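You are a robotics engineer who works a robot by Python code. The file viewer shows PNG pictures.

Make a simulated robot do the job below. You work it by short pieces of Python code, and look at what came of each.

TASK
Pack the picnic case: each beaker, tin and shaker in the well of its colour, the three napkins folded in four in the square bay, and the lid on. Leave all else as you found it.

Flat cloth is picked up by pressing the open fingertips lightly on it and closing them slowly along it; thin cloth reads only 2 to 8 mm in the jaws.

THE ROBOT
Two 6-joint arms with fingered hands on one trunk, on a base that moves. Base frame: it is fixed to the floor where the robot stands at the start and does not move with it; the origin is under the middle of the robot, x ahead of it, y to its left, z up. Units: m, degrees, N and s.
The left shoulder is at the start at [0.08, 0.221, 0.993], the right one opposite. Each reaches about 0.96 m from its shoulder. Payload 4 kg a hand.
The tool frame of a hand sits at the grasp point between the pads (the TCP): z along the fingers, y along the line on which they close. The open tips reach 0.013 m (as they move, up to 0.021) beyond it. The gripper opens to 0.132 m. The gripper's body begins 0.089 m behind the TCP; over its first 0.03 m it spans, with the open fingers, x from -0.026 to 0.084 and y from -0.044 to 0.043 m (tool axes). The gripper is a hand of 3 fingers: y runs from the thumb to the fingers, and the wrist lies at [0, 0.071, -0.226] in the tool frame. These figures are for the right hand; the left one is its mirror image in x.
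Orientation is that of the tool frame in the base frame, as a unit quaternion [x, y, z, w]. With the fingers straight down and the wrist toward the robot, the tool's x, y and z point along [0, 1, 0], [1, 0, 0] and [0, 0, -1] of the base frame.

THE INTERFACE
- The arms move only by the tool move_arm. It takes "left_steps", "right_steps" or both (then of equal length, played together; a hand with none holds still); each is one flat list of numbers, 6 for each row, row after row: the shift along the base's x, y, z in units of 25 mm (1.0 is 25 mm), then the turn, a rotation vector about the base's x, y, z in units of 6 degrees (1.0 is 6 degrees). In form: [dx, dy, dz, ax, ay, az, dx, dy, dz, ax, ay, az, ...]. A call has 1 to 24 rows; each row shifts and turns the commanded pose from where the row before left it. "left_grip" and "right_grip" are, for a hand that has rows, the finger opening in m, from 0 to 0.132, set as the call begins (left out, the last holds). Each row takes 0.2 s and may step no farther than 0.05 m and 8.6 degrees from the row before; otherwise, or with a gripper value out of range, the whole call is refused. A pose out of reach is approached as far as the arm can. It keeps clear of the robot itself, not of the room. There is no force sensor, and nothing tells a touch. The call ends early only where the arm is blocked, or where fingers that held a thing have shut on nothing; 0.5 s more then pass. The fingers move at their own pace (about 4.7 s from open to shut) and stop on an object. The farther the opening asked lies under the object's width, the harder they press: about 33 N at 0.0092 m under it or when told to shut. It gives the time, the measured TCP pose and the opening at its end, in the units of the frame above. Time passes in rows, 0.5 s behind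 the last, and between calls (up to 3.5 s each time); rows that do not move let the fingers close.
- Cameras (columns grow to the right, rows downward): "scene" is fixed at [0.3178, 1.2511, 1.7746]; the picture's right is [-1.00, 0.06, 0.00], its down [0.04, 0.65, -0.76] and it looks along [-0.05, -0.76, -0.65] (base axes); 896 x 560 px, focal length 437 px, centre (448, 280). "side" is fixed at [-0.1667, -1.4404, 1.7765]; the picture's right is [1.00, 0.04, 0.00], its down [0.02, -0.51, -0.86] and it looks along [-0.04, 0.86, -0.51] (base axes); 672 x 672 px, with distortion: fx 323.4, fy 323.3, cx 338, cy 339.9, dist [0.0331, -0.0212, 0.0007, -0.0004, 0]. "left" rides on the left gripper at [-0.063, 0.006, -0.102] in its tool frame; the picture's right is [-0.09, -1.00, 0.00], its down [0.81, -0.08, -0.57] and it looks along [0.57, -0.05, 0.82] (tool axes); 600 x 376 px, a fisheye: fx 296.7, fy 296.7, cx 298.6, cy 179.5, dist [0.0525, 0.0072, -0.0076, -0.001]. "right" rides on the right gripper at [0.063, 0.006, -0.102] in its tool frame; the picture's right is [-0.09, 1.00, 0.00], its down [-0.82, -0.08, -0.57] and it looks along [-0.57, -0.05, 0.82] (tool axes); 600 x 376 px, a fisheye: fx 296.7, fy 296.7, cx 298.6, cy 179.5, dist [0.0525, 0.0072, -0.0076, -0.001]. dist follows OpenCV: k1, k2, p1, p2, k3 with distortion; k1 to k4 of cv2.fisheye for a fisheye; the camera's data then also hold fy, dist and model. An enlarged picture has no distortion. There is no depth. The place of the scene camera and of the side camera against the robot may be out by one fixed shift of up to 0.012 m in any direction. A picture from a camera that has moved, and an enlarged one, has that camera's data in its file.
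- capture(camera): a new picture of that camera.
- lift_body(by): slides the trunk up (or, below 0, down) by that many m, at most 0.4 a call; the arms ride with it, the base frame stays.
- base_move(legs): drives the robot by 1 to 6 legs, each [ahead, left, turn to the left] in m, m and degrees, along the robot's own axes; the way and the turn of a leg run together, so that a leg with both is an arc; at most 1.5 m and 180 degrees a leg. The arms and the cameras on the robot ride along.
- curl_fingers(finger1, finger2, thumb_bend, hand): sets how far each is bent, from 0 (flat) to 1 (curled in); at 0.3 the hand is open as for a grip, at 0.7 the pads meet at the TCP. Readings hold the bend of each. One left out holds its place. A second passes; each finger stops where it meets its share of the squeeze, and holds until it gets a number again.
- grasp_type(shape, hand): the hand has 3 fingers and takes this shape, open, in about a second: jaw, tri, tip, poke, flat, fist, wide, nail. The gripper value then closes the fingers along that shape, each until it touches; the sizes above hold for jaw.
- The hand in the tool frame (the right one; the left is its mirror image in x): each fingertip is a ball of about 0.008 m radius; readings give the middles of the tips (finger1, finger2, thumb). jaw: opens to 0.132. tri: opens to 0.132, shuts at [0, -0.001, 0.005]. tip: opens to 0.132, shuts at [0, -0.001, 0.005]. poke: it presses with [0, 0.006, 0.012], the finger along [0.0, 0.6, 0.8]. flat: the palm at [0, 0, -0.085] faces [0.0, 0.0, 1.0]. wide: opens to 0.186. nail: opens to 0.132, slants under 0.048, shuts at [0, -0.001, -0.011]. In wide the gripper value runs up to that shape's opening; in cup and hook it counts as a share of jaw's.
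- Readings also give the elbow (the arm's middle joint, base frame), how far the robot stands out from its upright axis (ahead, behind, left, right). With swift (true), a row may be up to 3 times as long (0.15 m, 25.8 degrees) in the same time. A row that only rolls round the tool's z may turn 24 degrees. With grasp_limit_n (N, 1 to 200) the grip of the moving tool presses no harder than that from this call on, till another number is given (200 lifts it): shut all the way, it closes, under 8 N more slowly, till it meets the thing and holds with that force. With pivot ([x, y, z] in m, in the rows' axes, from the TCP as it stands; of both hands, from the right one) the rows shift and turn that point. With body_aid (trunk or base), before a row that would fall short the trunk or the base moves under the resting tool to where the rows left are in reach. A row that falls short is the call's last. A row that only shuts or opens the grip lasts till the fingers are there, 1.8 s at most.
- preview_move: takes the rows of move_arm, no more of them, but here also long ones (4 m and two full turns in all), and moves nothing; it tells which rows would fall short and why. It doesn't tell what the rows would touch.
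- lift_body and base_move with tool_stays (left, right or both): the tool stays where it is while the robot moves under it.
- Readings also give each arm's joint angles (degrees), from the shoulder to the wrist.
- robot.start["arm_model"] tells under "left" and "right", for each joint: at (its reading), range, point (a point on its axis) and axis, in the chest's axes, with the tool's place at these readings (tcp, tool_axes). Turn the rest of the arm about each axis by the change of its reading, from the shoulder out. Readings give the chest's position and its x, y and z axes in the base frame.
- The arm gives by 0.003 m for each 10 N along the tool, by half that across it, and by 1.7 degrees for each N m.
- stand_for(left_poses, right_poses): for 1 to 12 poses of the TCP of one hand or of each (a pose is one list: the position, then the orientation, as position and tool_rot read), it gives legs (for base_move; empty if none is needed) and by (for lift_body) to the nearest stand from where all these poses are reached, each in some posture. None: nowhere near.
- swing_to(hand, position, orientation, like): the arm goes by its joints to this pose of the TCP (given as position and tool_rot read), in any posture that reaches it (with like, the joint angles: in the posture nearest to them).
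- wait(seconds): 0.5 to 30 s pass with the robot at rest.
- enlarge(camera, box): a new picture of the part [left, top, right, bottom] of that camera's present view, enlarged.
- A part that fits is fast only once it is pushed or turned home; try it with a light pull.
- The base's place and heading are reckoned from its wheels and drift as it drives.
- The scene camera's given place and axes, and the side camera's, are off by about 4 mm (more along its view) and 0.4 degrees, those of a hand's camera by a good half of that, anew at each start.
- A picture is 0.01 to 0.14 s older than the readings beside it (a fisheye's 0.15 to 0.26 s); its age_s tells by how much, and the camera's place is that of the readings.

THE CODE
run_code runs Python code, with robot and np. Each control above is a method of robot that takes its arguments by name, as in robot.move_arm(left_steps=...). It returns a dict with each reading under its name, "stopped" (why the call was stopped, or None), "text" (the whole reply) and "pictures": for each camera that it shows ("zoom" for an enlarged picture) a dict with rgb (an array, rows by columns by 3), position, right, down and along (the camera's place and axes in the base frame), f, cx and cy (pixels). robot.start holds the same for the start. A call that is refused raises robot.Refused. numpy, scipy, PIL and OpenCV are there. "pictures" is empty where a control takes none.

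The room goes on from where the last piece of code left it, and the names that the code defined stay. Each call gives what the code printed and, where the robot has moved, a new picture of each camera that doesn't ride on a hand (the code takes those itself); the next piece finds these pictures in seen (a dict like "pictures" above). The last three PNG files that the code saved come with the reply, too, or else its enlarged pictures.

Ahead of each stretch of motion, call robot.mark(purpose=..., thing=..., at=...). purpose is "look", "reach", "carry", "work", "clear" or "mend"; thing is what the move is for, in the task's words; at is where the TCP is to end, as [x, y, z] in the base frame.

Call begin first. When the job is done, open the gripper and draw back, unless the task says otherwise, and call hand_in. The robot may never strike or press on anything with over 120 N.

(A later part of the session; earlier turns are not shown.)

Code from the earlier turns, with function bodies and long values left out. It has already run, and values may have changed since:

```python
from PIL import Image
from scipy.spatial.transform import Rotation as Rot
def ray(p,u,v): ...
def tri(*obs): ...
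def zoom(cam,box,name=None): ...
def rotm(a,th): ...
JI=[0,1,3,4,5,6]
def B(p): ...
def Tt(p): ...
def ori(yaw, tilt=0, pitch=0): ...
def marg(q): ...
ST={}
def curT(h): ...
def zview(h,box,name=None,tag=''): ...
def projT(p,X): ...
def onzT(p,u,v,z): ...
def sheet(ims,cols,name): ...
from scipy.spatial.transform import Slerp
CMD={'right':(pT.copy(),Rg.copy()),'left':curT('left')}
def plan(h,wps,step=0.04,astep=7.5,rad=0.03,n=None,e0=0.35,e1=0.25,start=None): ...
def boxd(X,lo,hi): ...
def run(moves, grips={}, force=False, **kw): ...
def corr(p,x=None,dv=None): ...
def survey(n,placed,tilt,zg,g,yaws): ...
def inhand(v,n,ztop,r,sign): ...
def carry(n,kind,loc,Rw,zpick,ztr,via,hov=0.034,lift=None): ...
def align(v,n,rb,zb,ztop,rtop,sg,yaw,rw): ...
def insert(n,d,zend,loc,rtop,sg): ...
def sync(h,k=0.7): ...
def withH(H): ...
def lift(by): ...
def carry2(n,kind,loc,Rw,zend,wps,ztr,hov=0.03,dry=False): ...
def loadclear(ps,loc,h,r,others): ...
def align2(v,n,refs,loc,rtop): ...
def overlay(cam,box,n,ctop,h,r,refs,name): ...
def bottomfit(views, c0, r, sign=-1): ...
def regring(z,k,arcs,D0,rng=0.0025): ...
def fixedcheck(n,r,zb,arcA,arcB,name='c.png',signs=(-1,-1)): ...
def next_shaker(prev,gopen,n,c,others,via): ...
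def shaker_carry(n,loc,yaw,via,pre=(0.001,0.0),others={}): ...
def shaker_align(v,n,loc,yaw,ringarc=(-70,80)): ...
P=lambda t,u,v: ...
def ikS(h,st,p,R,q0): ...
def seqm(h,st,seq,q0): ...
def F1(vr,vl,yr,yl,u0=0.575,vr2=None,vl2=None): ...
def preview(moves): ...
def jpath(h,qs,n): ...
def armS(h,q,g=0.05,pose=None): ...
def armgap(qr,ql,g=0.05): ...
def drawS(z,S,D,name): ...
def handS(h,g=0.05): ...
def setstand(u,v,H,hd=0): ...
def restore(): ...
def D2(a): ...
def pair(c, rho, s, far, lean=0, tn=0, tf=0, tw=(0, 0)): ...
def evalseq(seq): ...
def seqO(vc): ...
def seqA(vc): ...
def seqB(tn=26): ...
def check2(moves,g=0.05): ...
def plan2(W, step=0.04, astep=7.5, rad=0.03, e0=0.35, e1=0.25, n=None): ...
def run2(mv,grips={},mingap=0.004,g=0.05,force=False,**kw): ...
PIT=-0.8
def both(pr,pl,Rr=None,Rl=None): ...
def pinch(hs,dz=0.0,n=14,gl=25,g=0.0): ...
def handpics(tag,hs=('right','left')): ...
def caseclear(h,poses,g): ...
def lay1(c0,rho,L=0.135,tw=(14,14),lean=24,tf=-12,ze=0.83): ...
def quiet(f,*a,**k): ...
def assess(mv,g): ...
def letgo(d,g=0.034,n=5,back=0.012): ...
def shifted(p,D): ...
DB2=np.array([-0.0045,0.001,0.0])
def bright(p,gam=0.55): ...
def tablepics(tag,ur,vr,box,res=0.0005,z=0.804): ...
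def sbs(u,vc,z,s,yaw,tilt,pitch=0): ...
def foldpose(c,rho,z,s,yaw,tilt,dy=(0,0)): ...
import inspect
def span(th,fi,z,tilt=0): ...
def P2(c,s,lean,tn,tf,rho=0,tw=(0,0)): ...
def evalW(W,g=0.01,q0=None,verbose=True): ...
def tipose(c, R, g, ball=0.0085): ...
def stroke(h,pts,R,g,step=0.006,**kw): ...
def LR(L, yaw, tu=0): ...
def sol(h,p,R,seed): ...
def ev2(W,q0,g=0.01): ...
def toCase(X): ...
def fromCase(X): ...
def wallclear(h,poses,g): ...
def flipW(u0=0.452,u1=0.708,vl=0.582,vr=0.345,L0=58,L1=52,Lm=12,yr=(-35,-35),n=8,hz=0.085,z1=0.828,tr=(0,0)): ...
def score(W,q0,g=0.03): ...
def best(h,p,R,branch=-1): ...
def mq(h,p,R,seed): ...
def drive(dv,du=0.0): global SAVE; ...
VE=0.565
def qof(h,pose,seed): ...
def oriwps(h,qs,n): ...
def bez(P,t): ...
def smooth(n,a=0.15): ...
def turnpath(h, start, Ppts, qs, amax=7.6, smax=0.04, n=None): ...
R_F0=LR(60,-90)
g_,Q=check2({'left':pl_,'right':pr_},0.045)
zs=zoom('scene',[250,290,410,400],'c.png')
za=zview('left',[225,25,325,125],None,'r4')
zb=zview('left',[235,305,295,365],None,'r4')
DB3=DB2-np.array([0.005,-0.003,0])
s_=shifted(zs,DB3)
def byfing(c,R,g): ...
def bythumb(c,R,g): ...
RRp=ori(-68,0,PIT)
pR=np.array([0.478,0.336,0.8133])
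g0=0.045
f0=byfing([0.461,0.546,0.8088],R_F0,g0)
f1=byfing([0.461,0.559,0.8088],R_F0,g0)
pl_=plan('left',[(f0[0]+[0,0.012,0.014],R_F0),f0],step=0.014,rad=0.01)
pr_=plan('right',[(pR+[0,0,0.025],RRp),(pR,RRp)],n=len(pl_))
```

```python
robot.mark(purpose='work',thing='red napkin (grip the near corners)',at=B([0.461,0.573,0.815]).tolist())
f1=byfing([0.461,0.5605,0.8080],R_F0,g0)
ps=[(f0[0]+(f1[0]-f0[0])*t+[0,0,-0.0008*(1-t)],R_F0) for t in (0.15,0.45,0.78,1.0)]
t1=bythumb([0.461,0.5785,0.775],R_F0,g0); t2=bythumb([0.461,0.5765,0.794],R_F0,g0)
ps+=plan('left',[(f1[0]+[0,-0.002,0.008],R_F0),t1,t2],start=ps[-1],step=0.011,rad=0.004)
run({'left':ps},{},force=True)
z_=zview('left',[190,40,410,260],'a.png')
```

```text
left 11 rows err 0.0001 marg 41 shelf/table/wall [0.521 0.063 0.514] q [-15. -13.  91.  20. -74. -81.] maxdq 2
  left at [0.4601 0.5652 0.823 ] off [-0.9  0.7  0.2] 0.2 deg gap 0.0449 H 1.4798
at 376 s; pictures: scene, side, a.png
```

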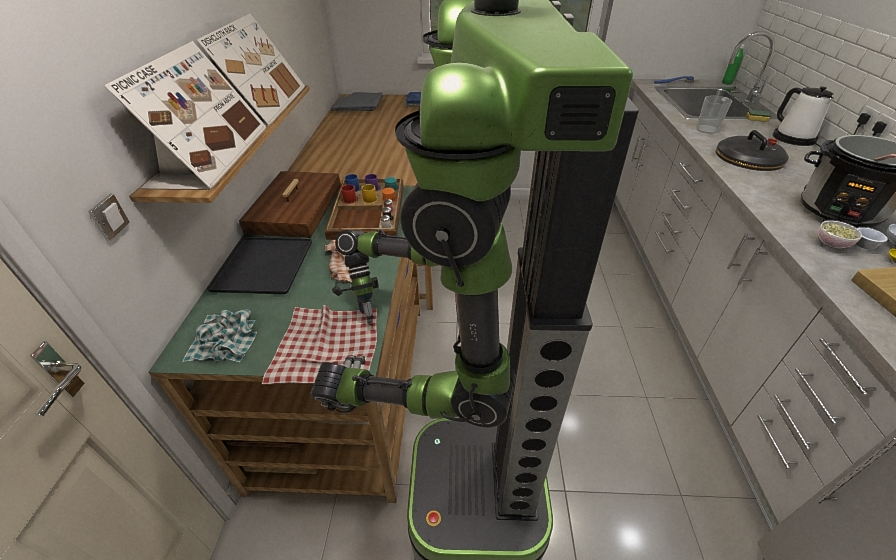

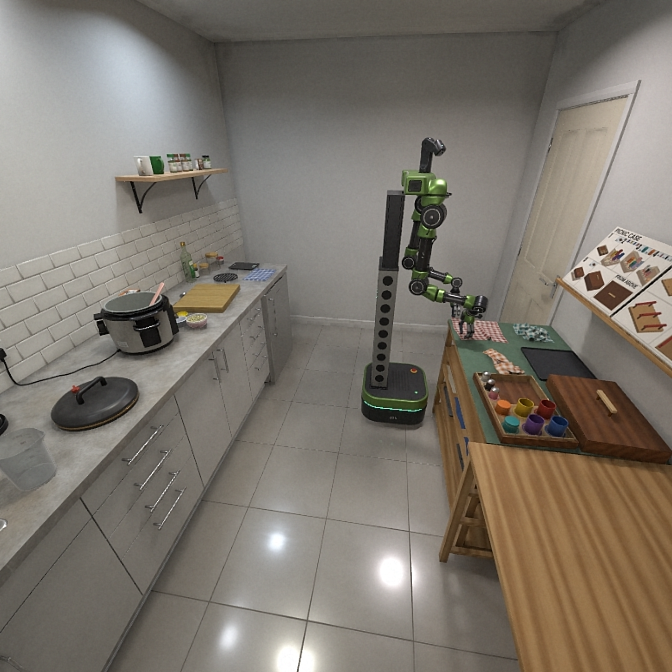

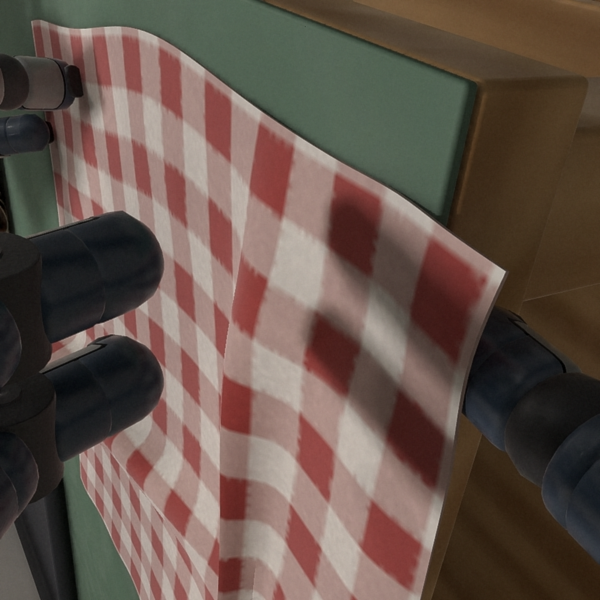

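```python
def onu(p,x,y,u):
    o,d=ray(p,x,y); o=Tt(o); d=Tt(d); return o+d*(u-o[0])/d[0]
zc_=corr(z_)
print('corner',onu(zc_,506,272,0.441).round(4),'edge@thumb',onu(zc_,468,385,0.461).round(4),'table corner',onu(zc_,468,78,0.4195).round(4),'edge crossing',onu(zc_,445,225,0.440).round(4))
p,R=curT('left'); print([ (p+R@np.array(t)).round(4) for t in ST['left_fingertips']])
for t in ST['left_fingertips']: print(projT(zc_,p+R@np.array(t)))
zs=zoom('scene',[330,350,390,400],'c.png')
```

```text
corner [0.441  0.5851 0.8018] edge@thumb [0.461  0.5847 0.8026] table corner [0.4195 0.5644 0.7975] edge crossing [0.44   0.5702 0.8011]
[array([0.4485, 0.5445, 0.8469]), array([0.4722, 0.5447, 0.8473]), array([0.4603, 0.5778, 0.7932])]
[[111.3789 246.9761]]
[[116.0966 370.9854]]
[[483.8468 348.1216]]
at 376 s; pictures: c.png
```

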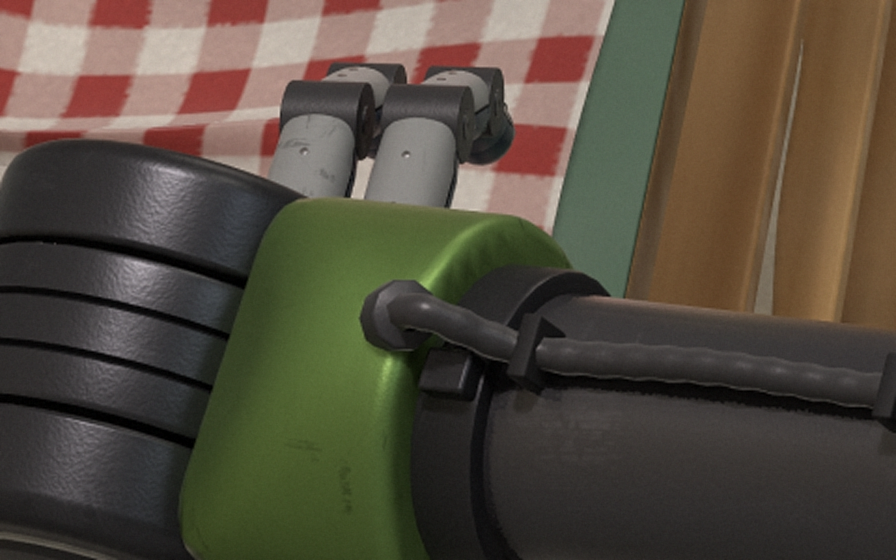

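```python
def closeto(tgts,n=10,nm=7,gl=25):
    mv={}
    for h,(p,R) in tgts.items():
        p0=CMD[h][0]; mv[h]=[(p0+(p-p0)*min(1,(i+1)/nm),R) for i in range(n)]
    run(mv,{h:0.0 for h in tgts},force=True,grasp_limit_n=gl)
    for h in tgts: print(h,ST[h+'_fingertips'])
closeto({'left':bythumb([0.461,0.5755,0.801],R_F0,-0.003),'right':(pR+[0,0,0.0003],RRp)},n=10,nm=7)
handpics('r6')
```

```text
left 10 rows err 0.0000 marg 42 shelf/table/wall [0.522 0.081 0.514] q [-13. -13.  88.  21. -72. -84.] maxdq 0
right 10 rows err 0.0001 marg 7 shelf/table/wall [0.276 0.085 0.462] q [  16.  -10.   95.   32. -108.   58.] maxdq 0
  left at [0.4611 0.5756 0.8098] off [0.1 0.2 0.7] 0.3 deg gap 0.0 H 1.4798
  right at [0.4777 0.3365 0.8151] off [-0.3  0.5  1.5] 0.4 deg gap 0.0169 H 1.4798
left [[-0.0122, 0.0039, 0.0055], [0.0118, 0.0062, 0.0069], [0.0001, -0.0091, 0.0052]]
right [[0.0119, 0.0028, 0.0049], [-0.0123, 0.0052, 0.0055], [-0.0005, -0.0288, 0.004]]
at 379 s; pictures: scene, side, a.png, b.png
```

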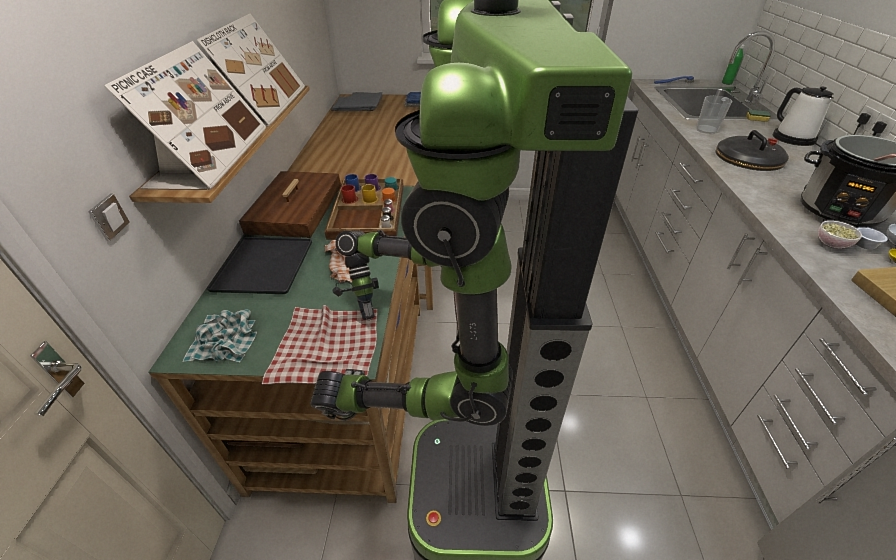

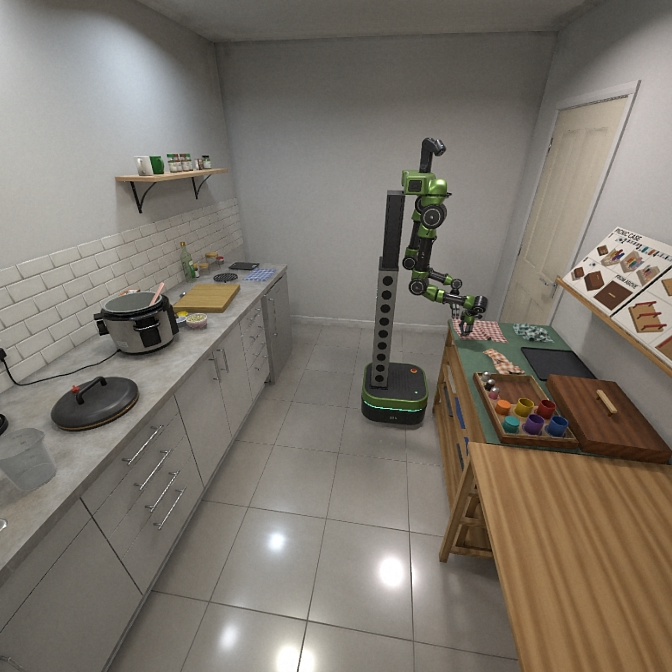

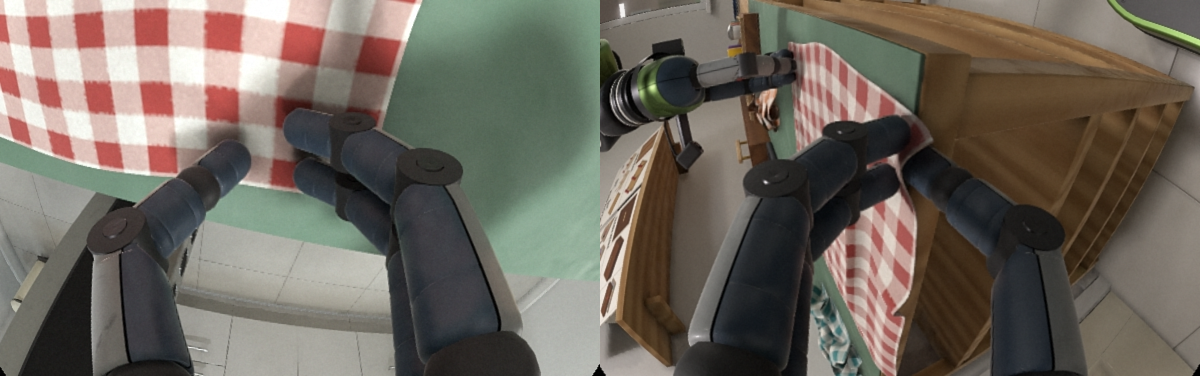

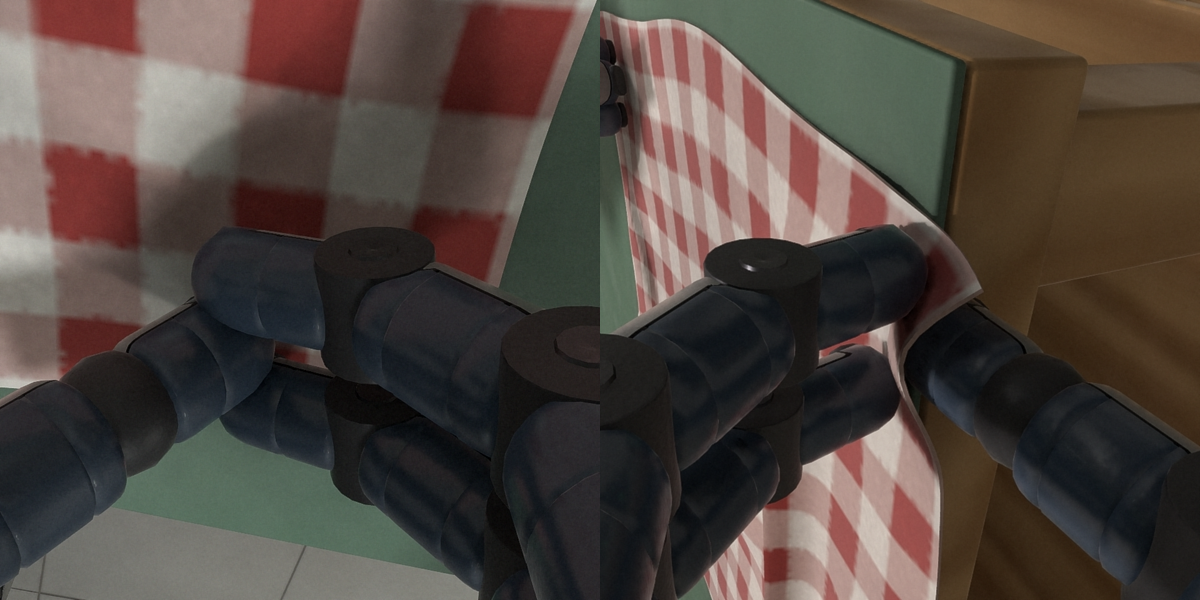

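```python
p,R=curT('right'); print(np.degrees(Rot.from_matrix(CMD['right'][1].T@R).as_rotvec()).round(2), R[2].round(4))
robot.mark(purpose='mend',thing='red napkin (right pinch missed)',at=B(pR).tolist())
RRp=ori(-68,0,0.3); pR=np.array([0.478,0.338,0.8139])
ps=[(pR+[0,0,z],RRp) for z in (0.004,0.007,0.008,0.008,0.008,0.006,0.003,0.001,0.0)]
run({'right':ps},{'right':0.042},force=True)
p,R=curT('right'); print(np.degrees(Rot.from_matrix(CMD['right'][1].T@R).as_rotvec()).round(2),[(p+R@np.array(t)).round(4) for t in ST['right_fingertips']])
z_=zview('right',[190,40,410,260],'a.png')
```

```text
[ 0.15 -0.32  0.01] [-0.0056  0.0113 -0.9999]
right 9 rows err 0.0001 marg 5 shelf/table/wall [0.273 0.086 0.459] q [  16.   -9.   95.   33. -109.   58.] maxdq 1
  right at [0.4781 0.3381 0.8151] off [0.1 0.1 1.2] 0.2 deg gap 0.0425 H 1.4799
[-0.07  0.03  0.13] [array([0.5001, 0.3162, 0.8101]), array([0.478 , 0.3076, 0.8092]), array([0.4667, 0.3657, 0.8105])]
at 381 s; pictures: scene, side, a.png
```

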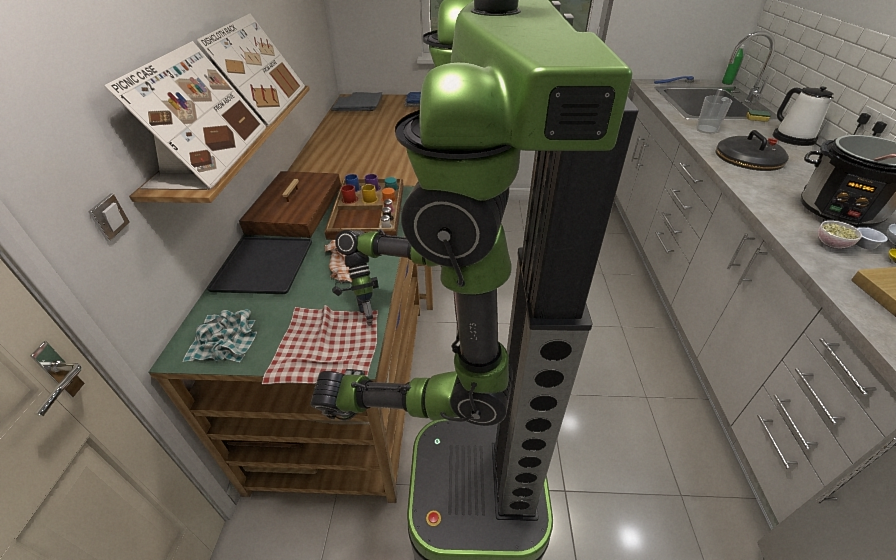

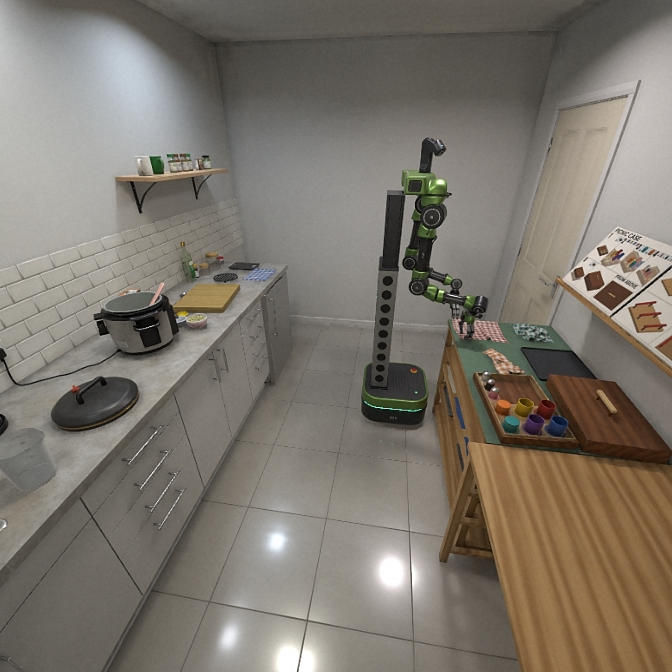

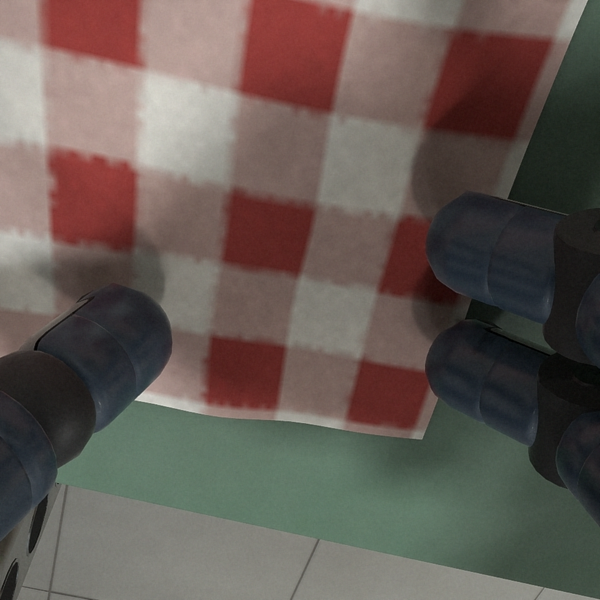

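```python
pR2=pR+np.array([-0.001,0.009,0.0001])
ps=[(pR+[0,0,0.004],RRp),(pR2+[0,0,0.005],RRp),(pR2+[0,0,0.002],RRp),(pR2,RRp)]
run({'right':ps},{},force=True); pR=pR2
pinch(['right'],dz=0.0,n=10,gl=25)
handpics('r7',hs=('right',))
```

```text
right 4 rows err 0.0000 marg 5 shelf/table/wall [0.274 0.086 0.459] q [  14.  -10.   95.   34. -108.   59.] maxdq 2
  right at [0.4764 0.3469 0.8149] off [-0.6 -0.1  0.9] 0.2 deg gap 0.0425 H 1.4799
right gap 0.0037 [[0.0122, 0.0044, 0.0035], [-0.0121, 0.0083, 0.0021], [-0.0004, 0.0028, -0.0021]] [0.4765 0.3474 0.8139] off [-0.5  0.4 -0.1]
at 385 s; pictures: scene, side, a.png, b.png
```

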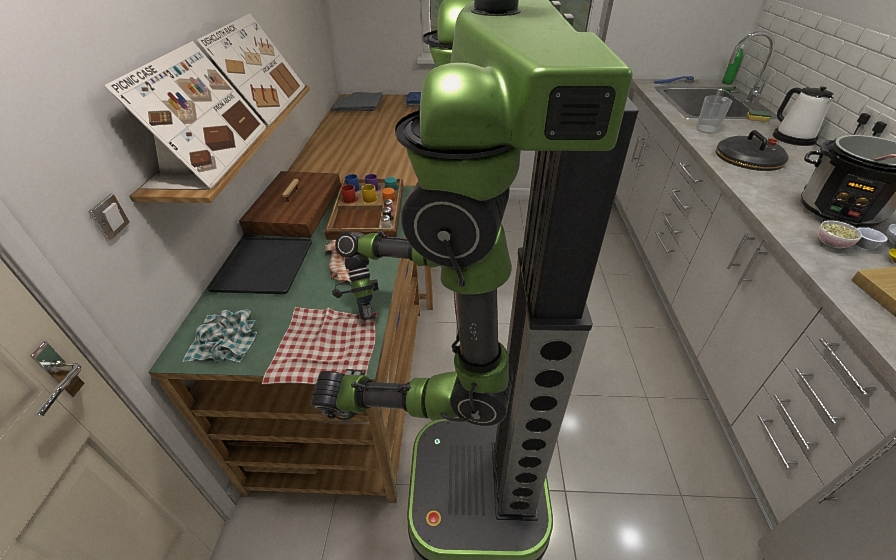

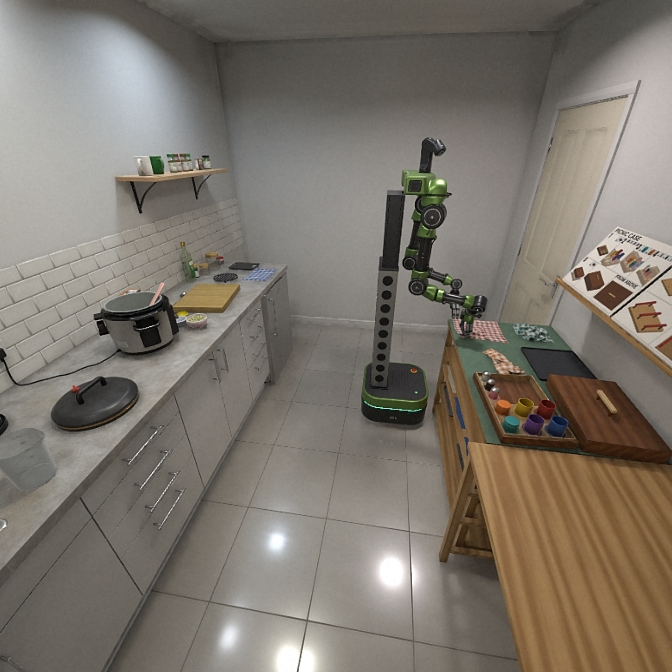

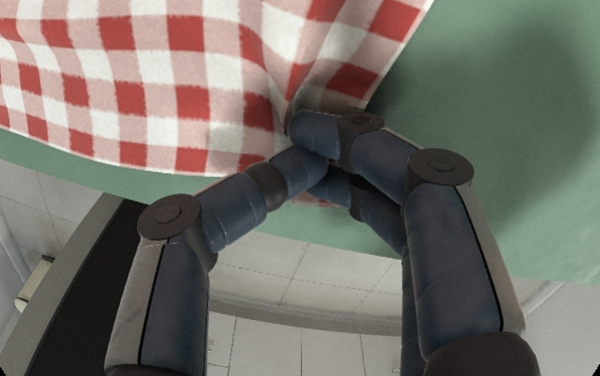

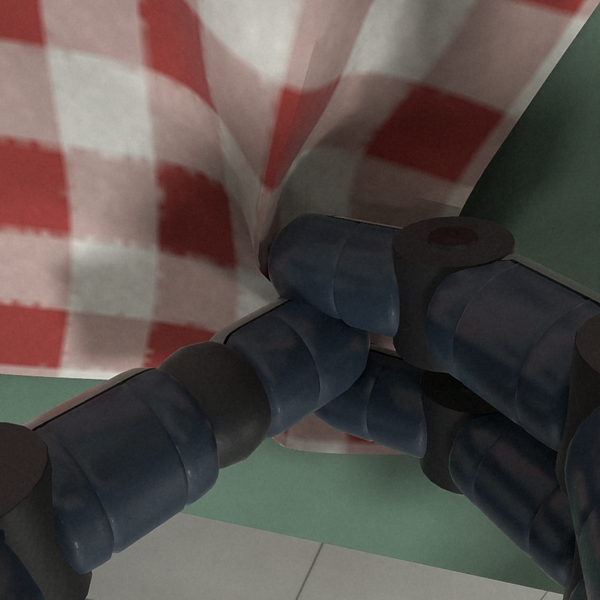

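```python
RRp=ori(-68,0,-0.3); pR=np.array([0.474,0.356,0.8133])
p0=CMD['right'][0]
ps=[(p0+[0,0,z],RRp) for z in (0.005,0.009,0.011,0.011)]+[(pR+[0,0,z],RRp) for z in (0.011,0.008,0.004,0.0012,0.0)]
run({'right':ps},{'right':0.036},force=True)
handpics('r8',hs=('right',))
```

```text
right 9 rows err 0.0000 marg 6 shelf/table/wall [0.275 0.085 0.462] q [  12.  -11.   96.   34. -107.   60.] maxdq 2
  right at [0.4735 0.3561 0.815 ] off [-0.5  0.1  1.7] 0.2 deg gap 0.0363 H 1.4799
at 388 s; pictures: scene, side, a.png, b.png
```

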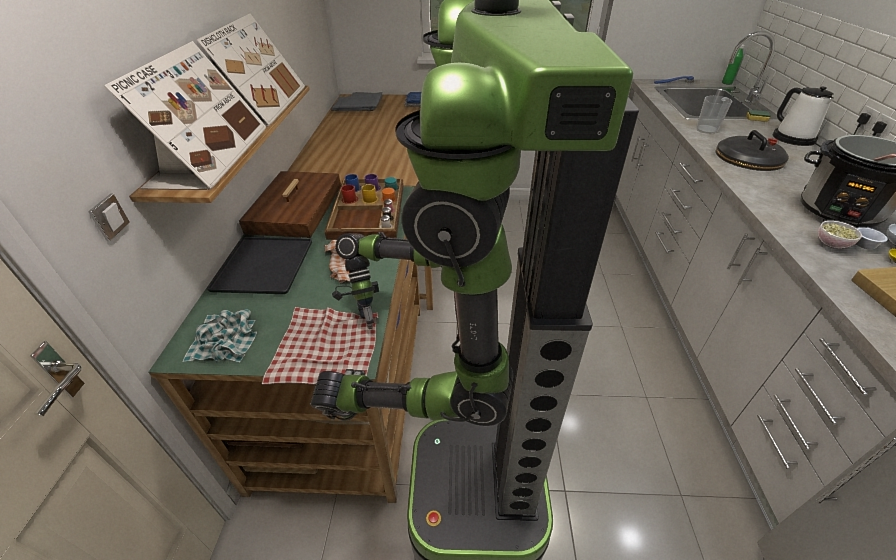

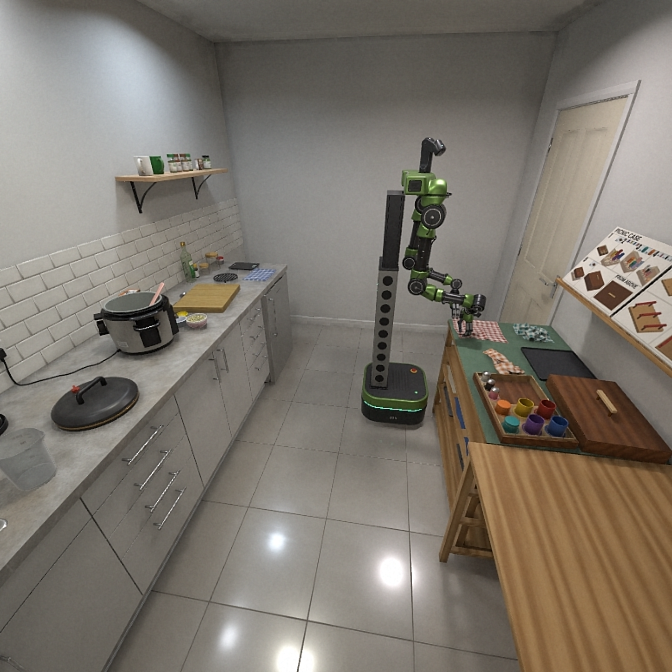

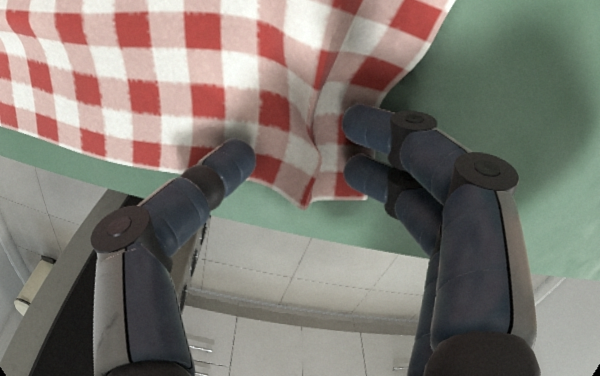

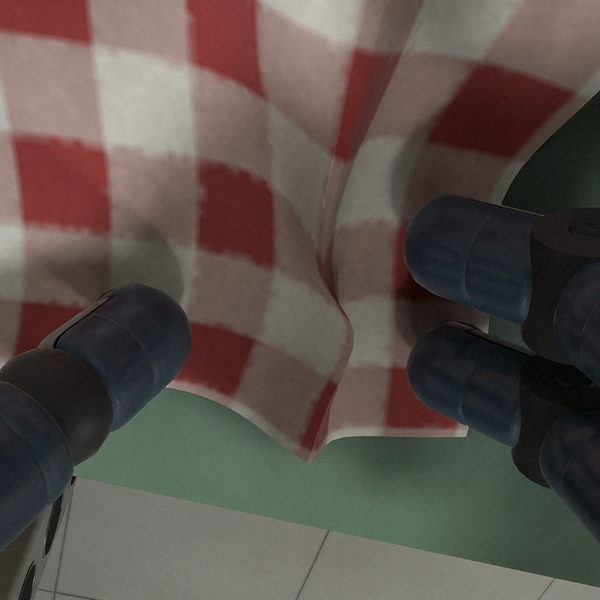

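```python
pinch(['right'],dz=0.0002,n=10,gl=25)
handpics('r9',hs=('right',))
```

```text
right gap 0.0053 [[0.0118, 0.0031, 0.0022], [-0.0122, 0.0022, 0.0025], [-0.0001, -0.0067, 0.001]] [0.4735 0.3565 0.8133] off [-0.5  0.5 -0.2]
at 391 s; pictures: scene, side, a.png, b.png
```

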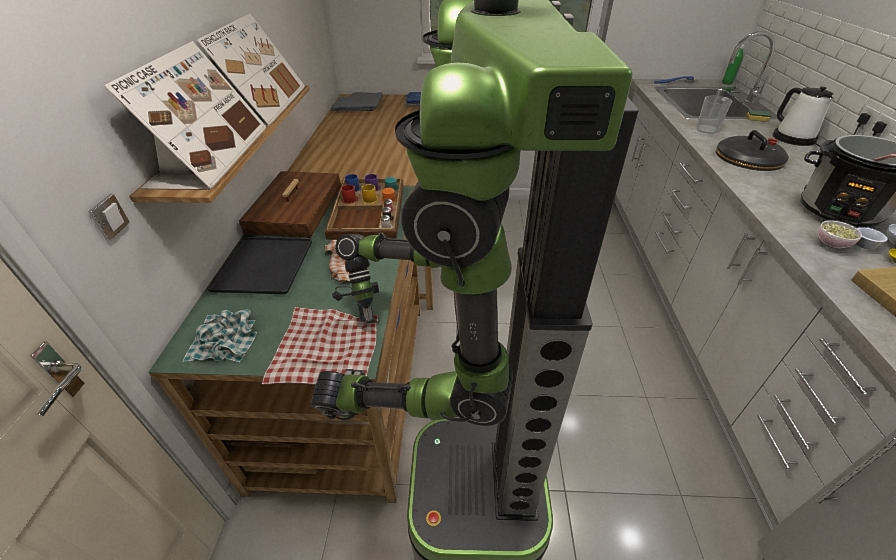

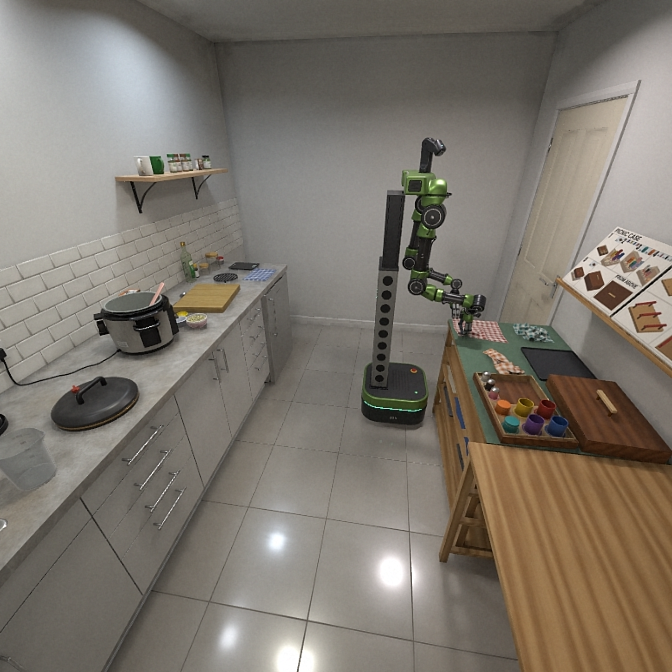

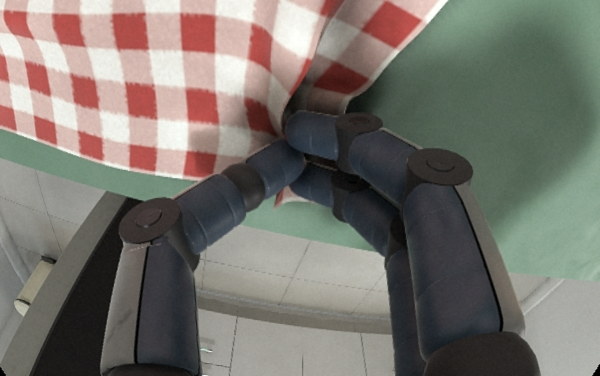

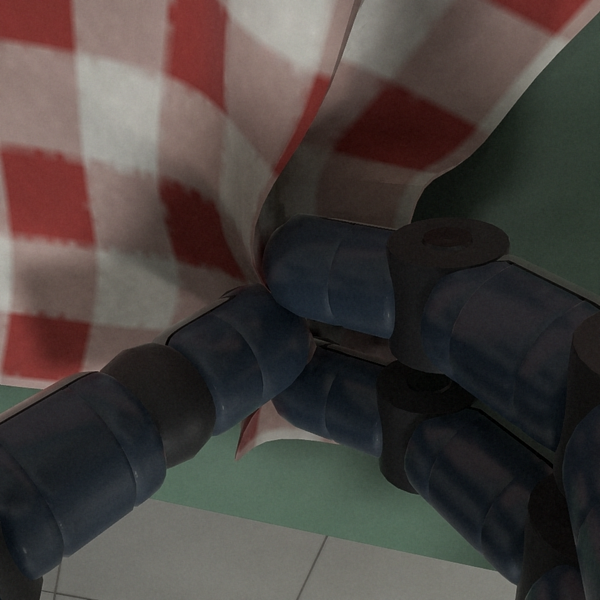

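```python
robot.mark(purpose='work',thing='red napkin (first fold)',at=B([0.70,0.578,0.83]).tolist())
W=[{'right':(CMD['right'][0]+[0.002,0,0.02],RRp),'left':(CMD['left'][0]+[0.002,0,0.016],R_F0)}]
run2(plan2(W,step=0.008),{},g=0.01,force=True)
print(ST['right_fingertips'],ST['right_bend']); handpics('r10')
```

```text
right 5 rows err 0.0001 marg 5 shelf/table/wall [0.275 0.089 0.463] q [  12.  -11.  100.   34. -110.   62.] maxdq 1
left 5 rows err 0.0000 marg 40 shelf/table/wall [0.526 0.083 0.513] q [-13. -14.  92.  20. -75. -83.] maxdq 1
arm gap 0.151 at row 0 (np.int64(39), np.int64(15))
right 5 rows err 0.0001 marg 5 shelf/table/wall [0.275 0.089 0.463] q [  12.  -11.  100.   34. -110.   62.] maxdq 1
left 5 rows err 0.0000 marg 40 shelf/table/wall [0.526 0.083 0.513] q [-13. -14.  92.  20. -75. -83.] maxdq 1
  right at [0.4754 0.3558 0.8332] off [-0.6 -0.2 -0.3] 0.2 deg gap 0.0053 H 1.4798
  left at [0.4631 0.5759 0.825 ] off [ 0.1  0.4 -0.1] 0.2 deg gap 0.0 H 1.4798
[[0.0118, 0.0031, 0.0022], [-0.0122, 0.0022, 0.0025], [-0.0001, -0.0067, 0.001]] [0.73, 0.73, 0.68]
at 392 s; pictures: scene, side, a.png, b.png
```

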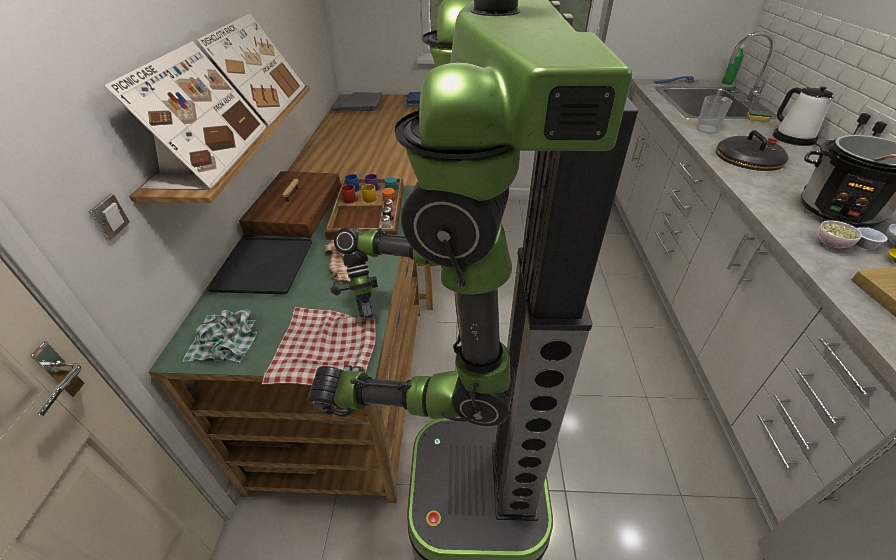

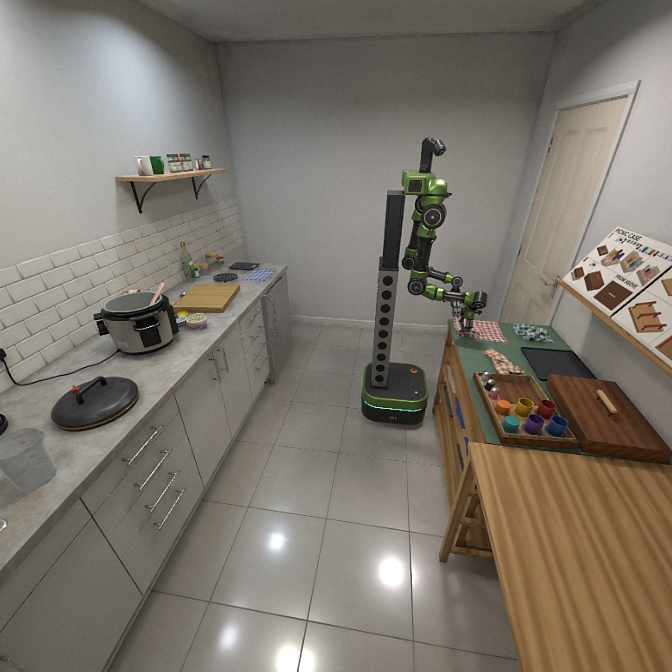

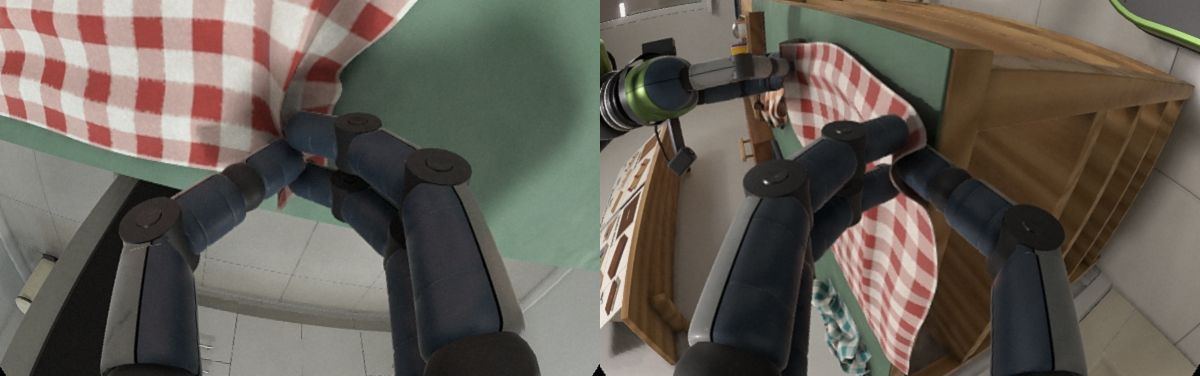

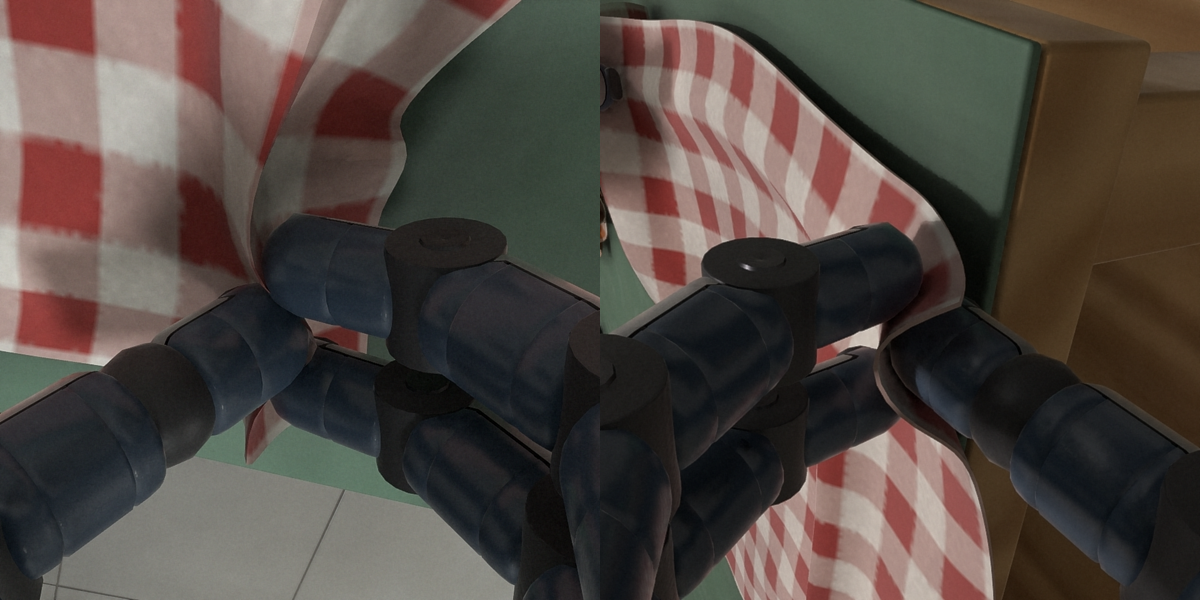

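```python
def tabclear(h,poses,g):
    return [round(float((boxd(p+handS(h,g)[:,:3]@R.T,[0.418,-1.5,0],[1.04,VE,0.80])-handS(h,g)[:,3]).min()),3) for p,R in poses]
R_F1=LR(50,90,15); eL=np.array([0.703,0.579,0.826]); eR=np.array([0.697,0.348,0.828]); R_R1=ori(-100,6,0)
qa=np.array(ST['left_joint angles']); qb=qof('left',(eL,R_F1),[-10,20,0,70,90,-70,80]); print(qb.round())
pl_=turnpath('left',CMD['left'],[[0.47,0.578,0.915],[0.69,0.579,0.925],eL],[qa,qb])
N=len(pl_); tt=[(p[0]-CMD['left'][0][0])/(eL[0]-CMD['left'][0][0]) for p,R in pl_]
sl=Slerp([0,1],Rot.from_matrix([RRp,R_R1])); pr0=CMD['right'][0]
pr_=[(np.array([pr0[0]+(eR[0]-pr0[0])*t,pr0[1]+(eR[1]-pr0[1])*t,p[2]+0.008*(1-t)+0.002*t]),sl(min(1,(i+1)/N*1.8)).as_matrix()@rotm([0,1,0],np.radians(10*np.sin(np.pi*(i+1)/N)))) for i,(t,(p,R)) in enumerate(zip(tt,pl_))]
g_,Q=check2({'left':pl_,'right':pr_},0.01); print(N,tabclear('left',pl_,0.0)); print([int(marg(q)) for q in Q['right']])
for p,R in pl_[::4]: print(p.round(3),'z',R[:,2].round(2),'y',R[:,1].round(2))
```

```text
Traceback (most recent call last):
  File "code163", line 5, in <module>
    qa=np.array(ST['left_joint angles']); qb=qof('left',(eL,R_F1),[-10,20,0,70,90,-70,80]); print(qb.round())
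                                             ~~~^^^^^^^^^^^^^^^^^^^^^^^^^^^^^^^^^^^^^^^^^^
  File "code150", line 3, in qof
    q,e=ik(h,*toC(*pose),np.array(seed,float),100); assert e<1e-3,(h,e); return q
                                                           ^^^^^^
AssertionError: ('left', np.float64(0.06208050032373268))
at 392 s; pictures: none, as the robot has not moved
```

```python
for L,tu in ((50,15),(50,22),(45,20),(45,28),(50,30),(40,25)):
    m,q=mq('left',eL,LR(L,90,tu),[-10,20,0,60,80,-70,80]); print(L,tu,m,q[JI].round())
print(Tt(ST['chest position']))
```

```text
50 15 -1 [ -1.  40.   2. 100. -84.  27.]
50 22 25 [ -2.  23.  27. 103. -78.  35.]
45 20 35 [ -3.  20.  37.  97. -74.  43.]
45 28 41 [ -4.  15.  44. 102. -69.  37.]
50 30 33 [ -4.  17.  36. 109. -72.  30.]
40 25 47 [ -5.  14.  49.  94. -66.  45.]
[0.1187 0.5714 1.4798]
at 392 s; pictures: none, as the robot has not moved
```

```python
R_F1=LR(44,90,22)
qa=np.array(ST['left_joint angles']); qb=qof('left',(eL,R_F1),[-3,20,0,40,95,-70,45]); print(qb.round())
def flip(eL,eR,qb,R_R1,c1=0.915,c2=0.925):
    qa=np.array(ST['left_joint angles']); s0=CMD['left'][0]
    pl_=turnpath('left',CMD['left'],[[s0[0]+0.007,(s0[1]+eL[1])/2,c1],[eL[0]-0.013,eL[1],c2],eL],[qa,qb])
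    N=len(pl_); tt=[(p[0]-s0[0])/(eL[0]-s0[0]) for p,R in pl_]
    sl=Slerp([0,1],Rot.from_matrix([CMD['right'][1],R_R1])); pr0=CMD['right'][0]; dz0=pr0[2]-s0[2]; dz1=eR[2]-eL[2]
    pr_=[(np.array([pr0[0]+(eR[0]-pr0[0])*t,pr0[1]+(eR[1]-pr0[1])*t,p[2]+dz0*(1-t)+dz1*t]),sl(min(1,(i+1)/N*1.8)).as_matrix()@rotm([0,1,0],np.radians(10*np.sin(np.pi*(i+1)/N)))) for i,(t,(p,R)) in enumerate(zip(tt,pl_))]
    return {'left':pl_,'right':pr_}
mv=flip(eL,eR,qb,R_R1); g_,Q=check2(mv,0.01); tc=tabclear('left',mv['left'],0.0); print(tc); print([int(marg(q)) for q in Q['right']])
for p,R in mv['left'][::4]: print(p.round(3),'z',R[:,2].round(2),'y',R[:,1].round(2))
if min(tc)>0.002 and min(marg(q) for h in Q for q in Q[h])>3:
    run2(mv,{},g=0.01); handpics('r11'); zs=zoom('scene',[235,290,395,400],'c.png')
```

```text
[ -3.  18.   0.  41.  97. -72.  43.]
right 28 rows err 0.0000 marg 7 shelf/table/wall [0.152 0.099 0.26 ] q [ 10.  14.  69.  41. -80.  83.] maxdq 4
left 28 rows err 0.0001 marg 33 shelf/table/wall [0.394 0.089 0.285] q [ -3.  18.  41.  97. -72.  43.] maxdq 6
arm gap 0.149 at row 21 (np.int64(39), np.int64(34))
[0.012, 0.017, 0.025, 0.034, 0.041, 0.048, 0.053, 0.058, 0.063, 0.068, 0.072, 0.075, 0.079, 0.08, 0.078, 0.076, 0.073, 0.07, 0.065, 0.06, 0.054, 0.048, 0.04, 0.032, 0.024, 0.017, 0.012, 0.009]
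[6, 7, 8, 9, 11, 12, 13, 15, 17, 19, 21, 23, 25, 27, 29, 30, 30, 30, 31, 31, 32, 32, 33, 33, 34, 35, 35, 35]
[0.463 0.576 0.829] z [ 0.02 -0.87 -0.48] y [ 0.04 -0.48  0.87]
[0.48  0.576 0.861] z [ 0.24 -0.9  -0.37] y [ 0.35 -0.27  0.9 ]
[0.519 0.577 0.885] z [ 0.47 -0.82 -0.32] y [0.64 0.06 0.77]
[0.57  0.578 0.896] z [ 0.61 -0.7  -0.37] y [0.77 0.41 0.49]
[0.623 0.578 0.893] z [ 0.65 -0.59 -0.48] y [0.72 0.69 0.12]
[0.669 0.579 0.876] z [ 0.58 -0.55 -0.6 ] y [ 0.5   0.82 -0.28]
[0.698 0.579 0.844] z [ 0.44 -0.6  -0.67] y [ 0.16  0.78 -0.6 ]
right 28 rows err 0.0000 marg 7 shelf/table/wall [0.152 0.099 0.26 ] q [ 10.  14.  69.  41. -80.  83.] maxdq 4
left 28 rows err 0.0001 marg 33 shelf/table/wall [0.394 0.089 0.285] q [ -3.  18.  41.  97. -72.  43.] maxdq 6
arm gap 0.149 at row 21 (np.int64(39), np.int64(34))
left 28 rows err 0.0001 marg 33 shelf/table/wall [0.394 0.089 0.285] q [ -3.  18.  41.  97. -72.  43.] maxdq 6
right 28 rows err 0.0000 marg 7 shelf/table/wall [0.152 0.099 0.26 ] q [ 10.  14.  69.  41. -80.  83.] maxdq 4
  left at [0.5833 0.5781 0.8964] off [-0.1  0.2 -0. ] 0.3 deg gap 0.0 H 1.4798
  right at [0.5869 0.3527 0.9008] off [ 0.   0.7 -0.8] 0.1 deg gap 0.0048 H 1.4798
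  left at [0.703  0.5781 0.8257] off [ 0.  -0.9 -0.3] 0.5 deg gap 0.0 H 1.4798
  right at [0.6961 0.3491 0.8275] off [-0.9  1.1 -0.5] 0.1 deg gap 0.0048 H 1.4798
at 400 s; pictures: scene, side, a.png, b.png, c.png
```

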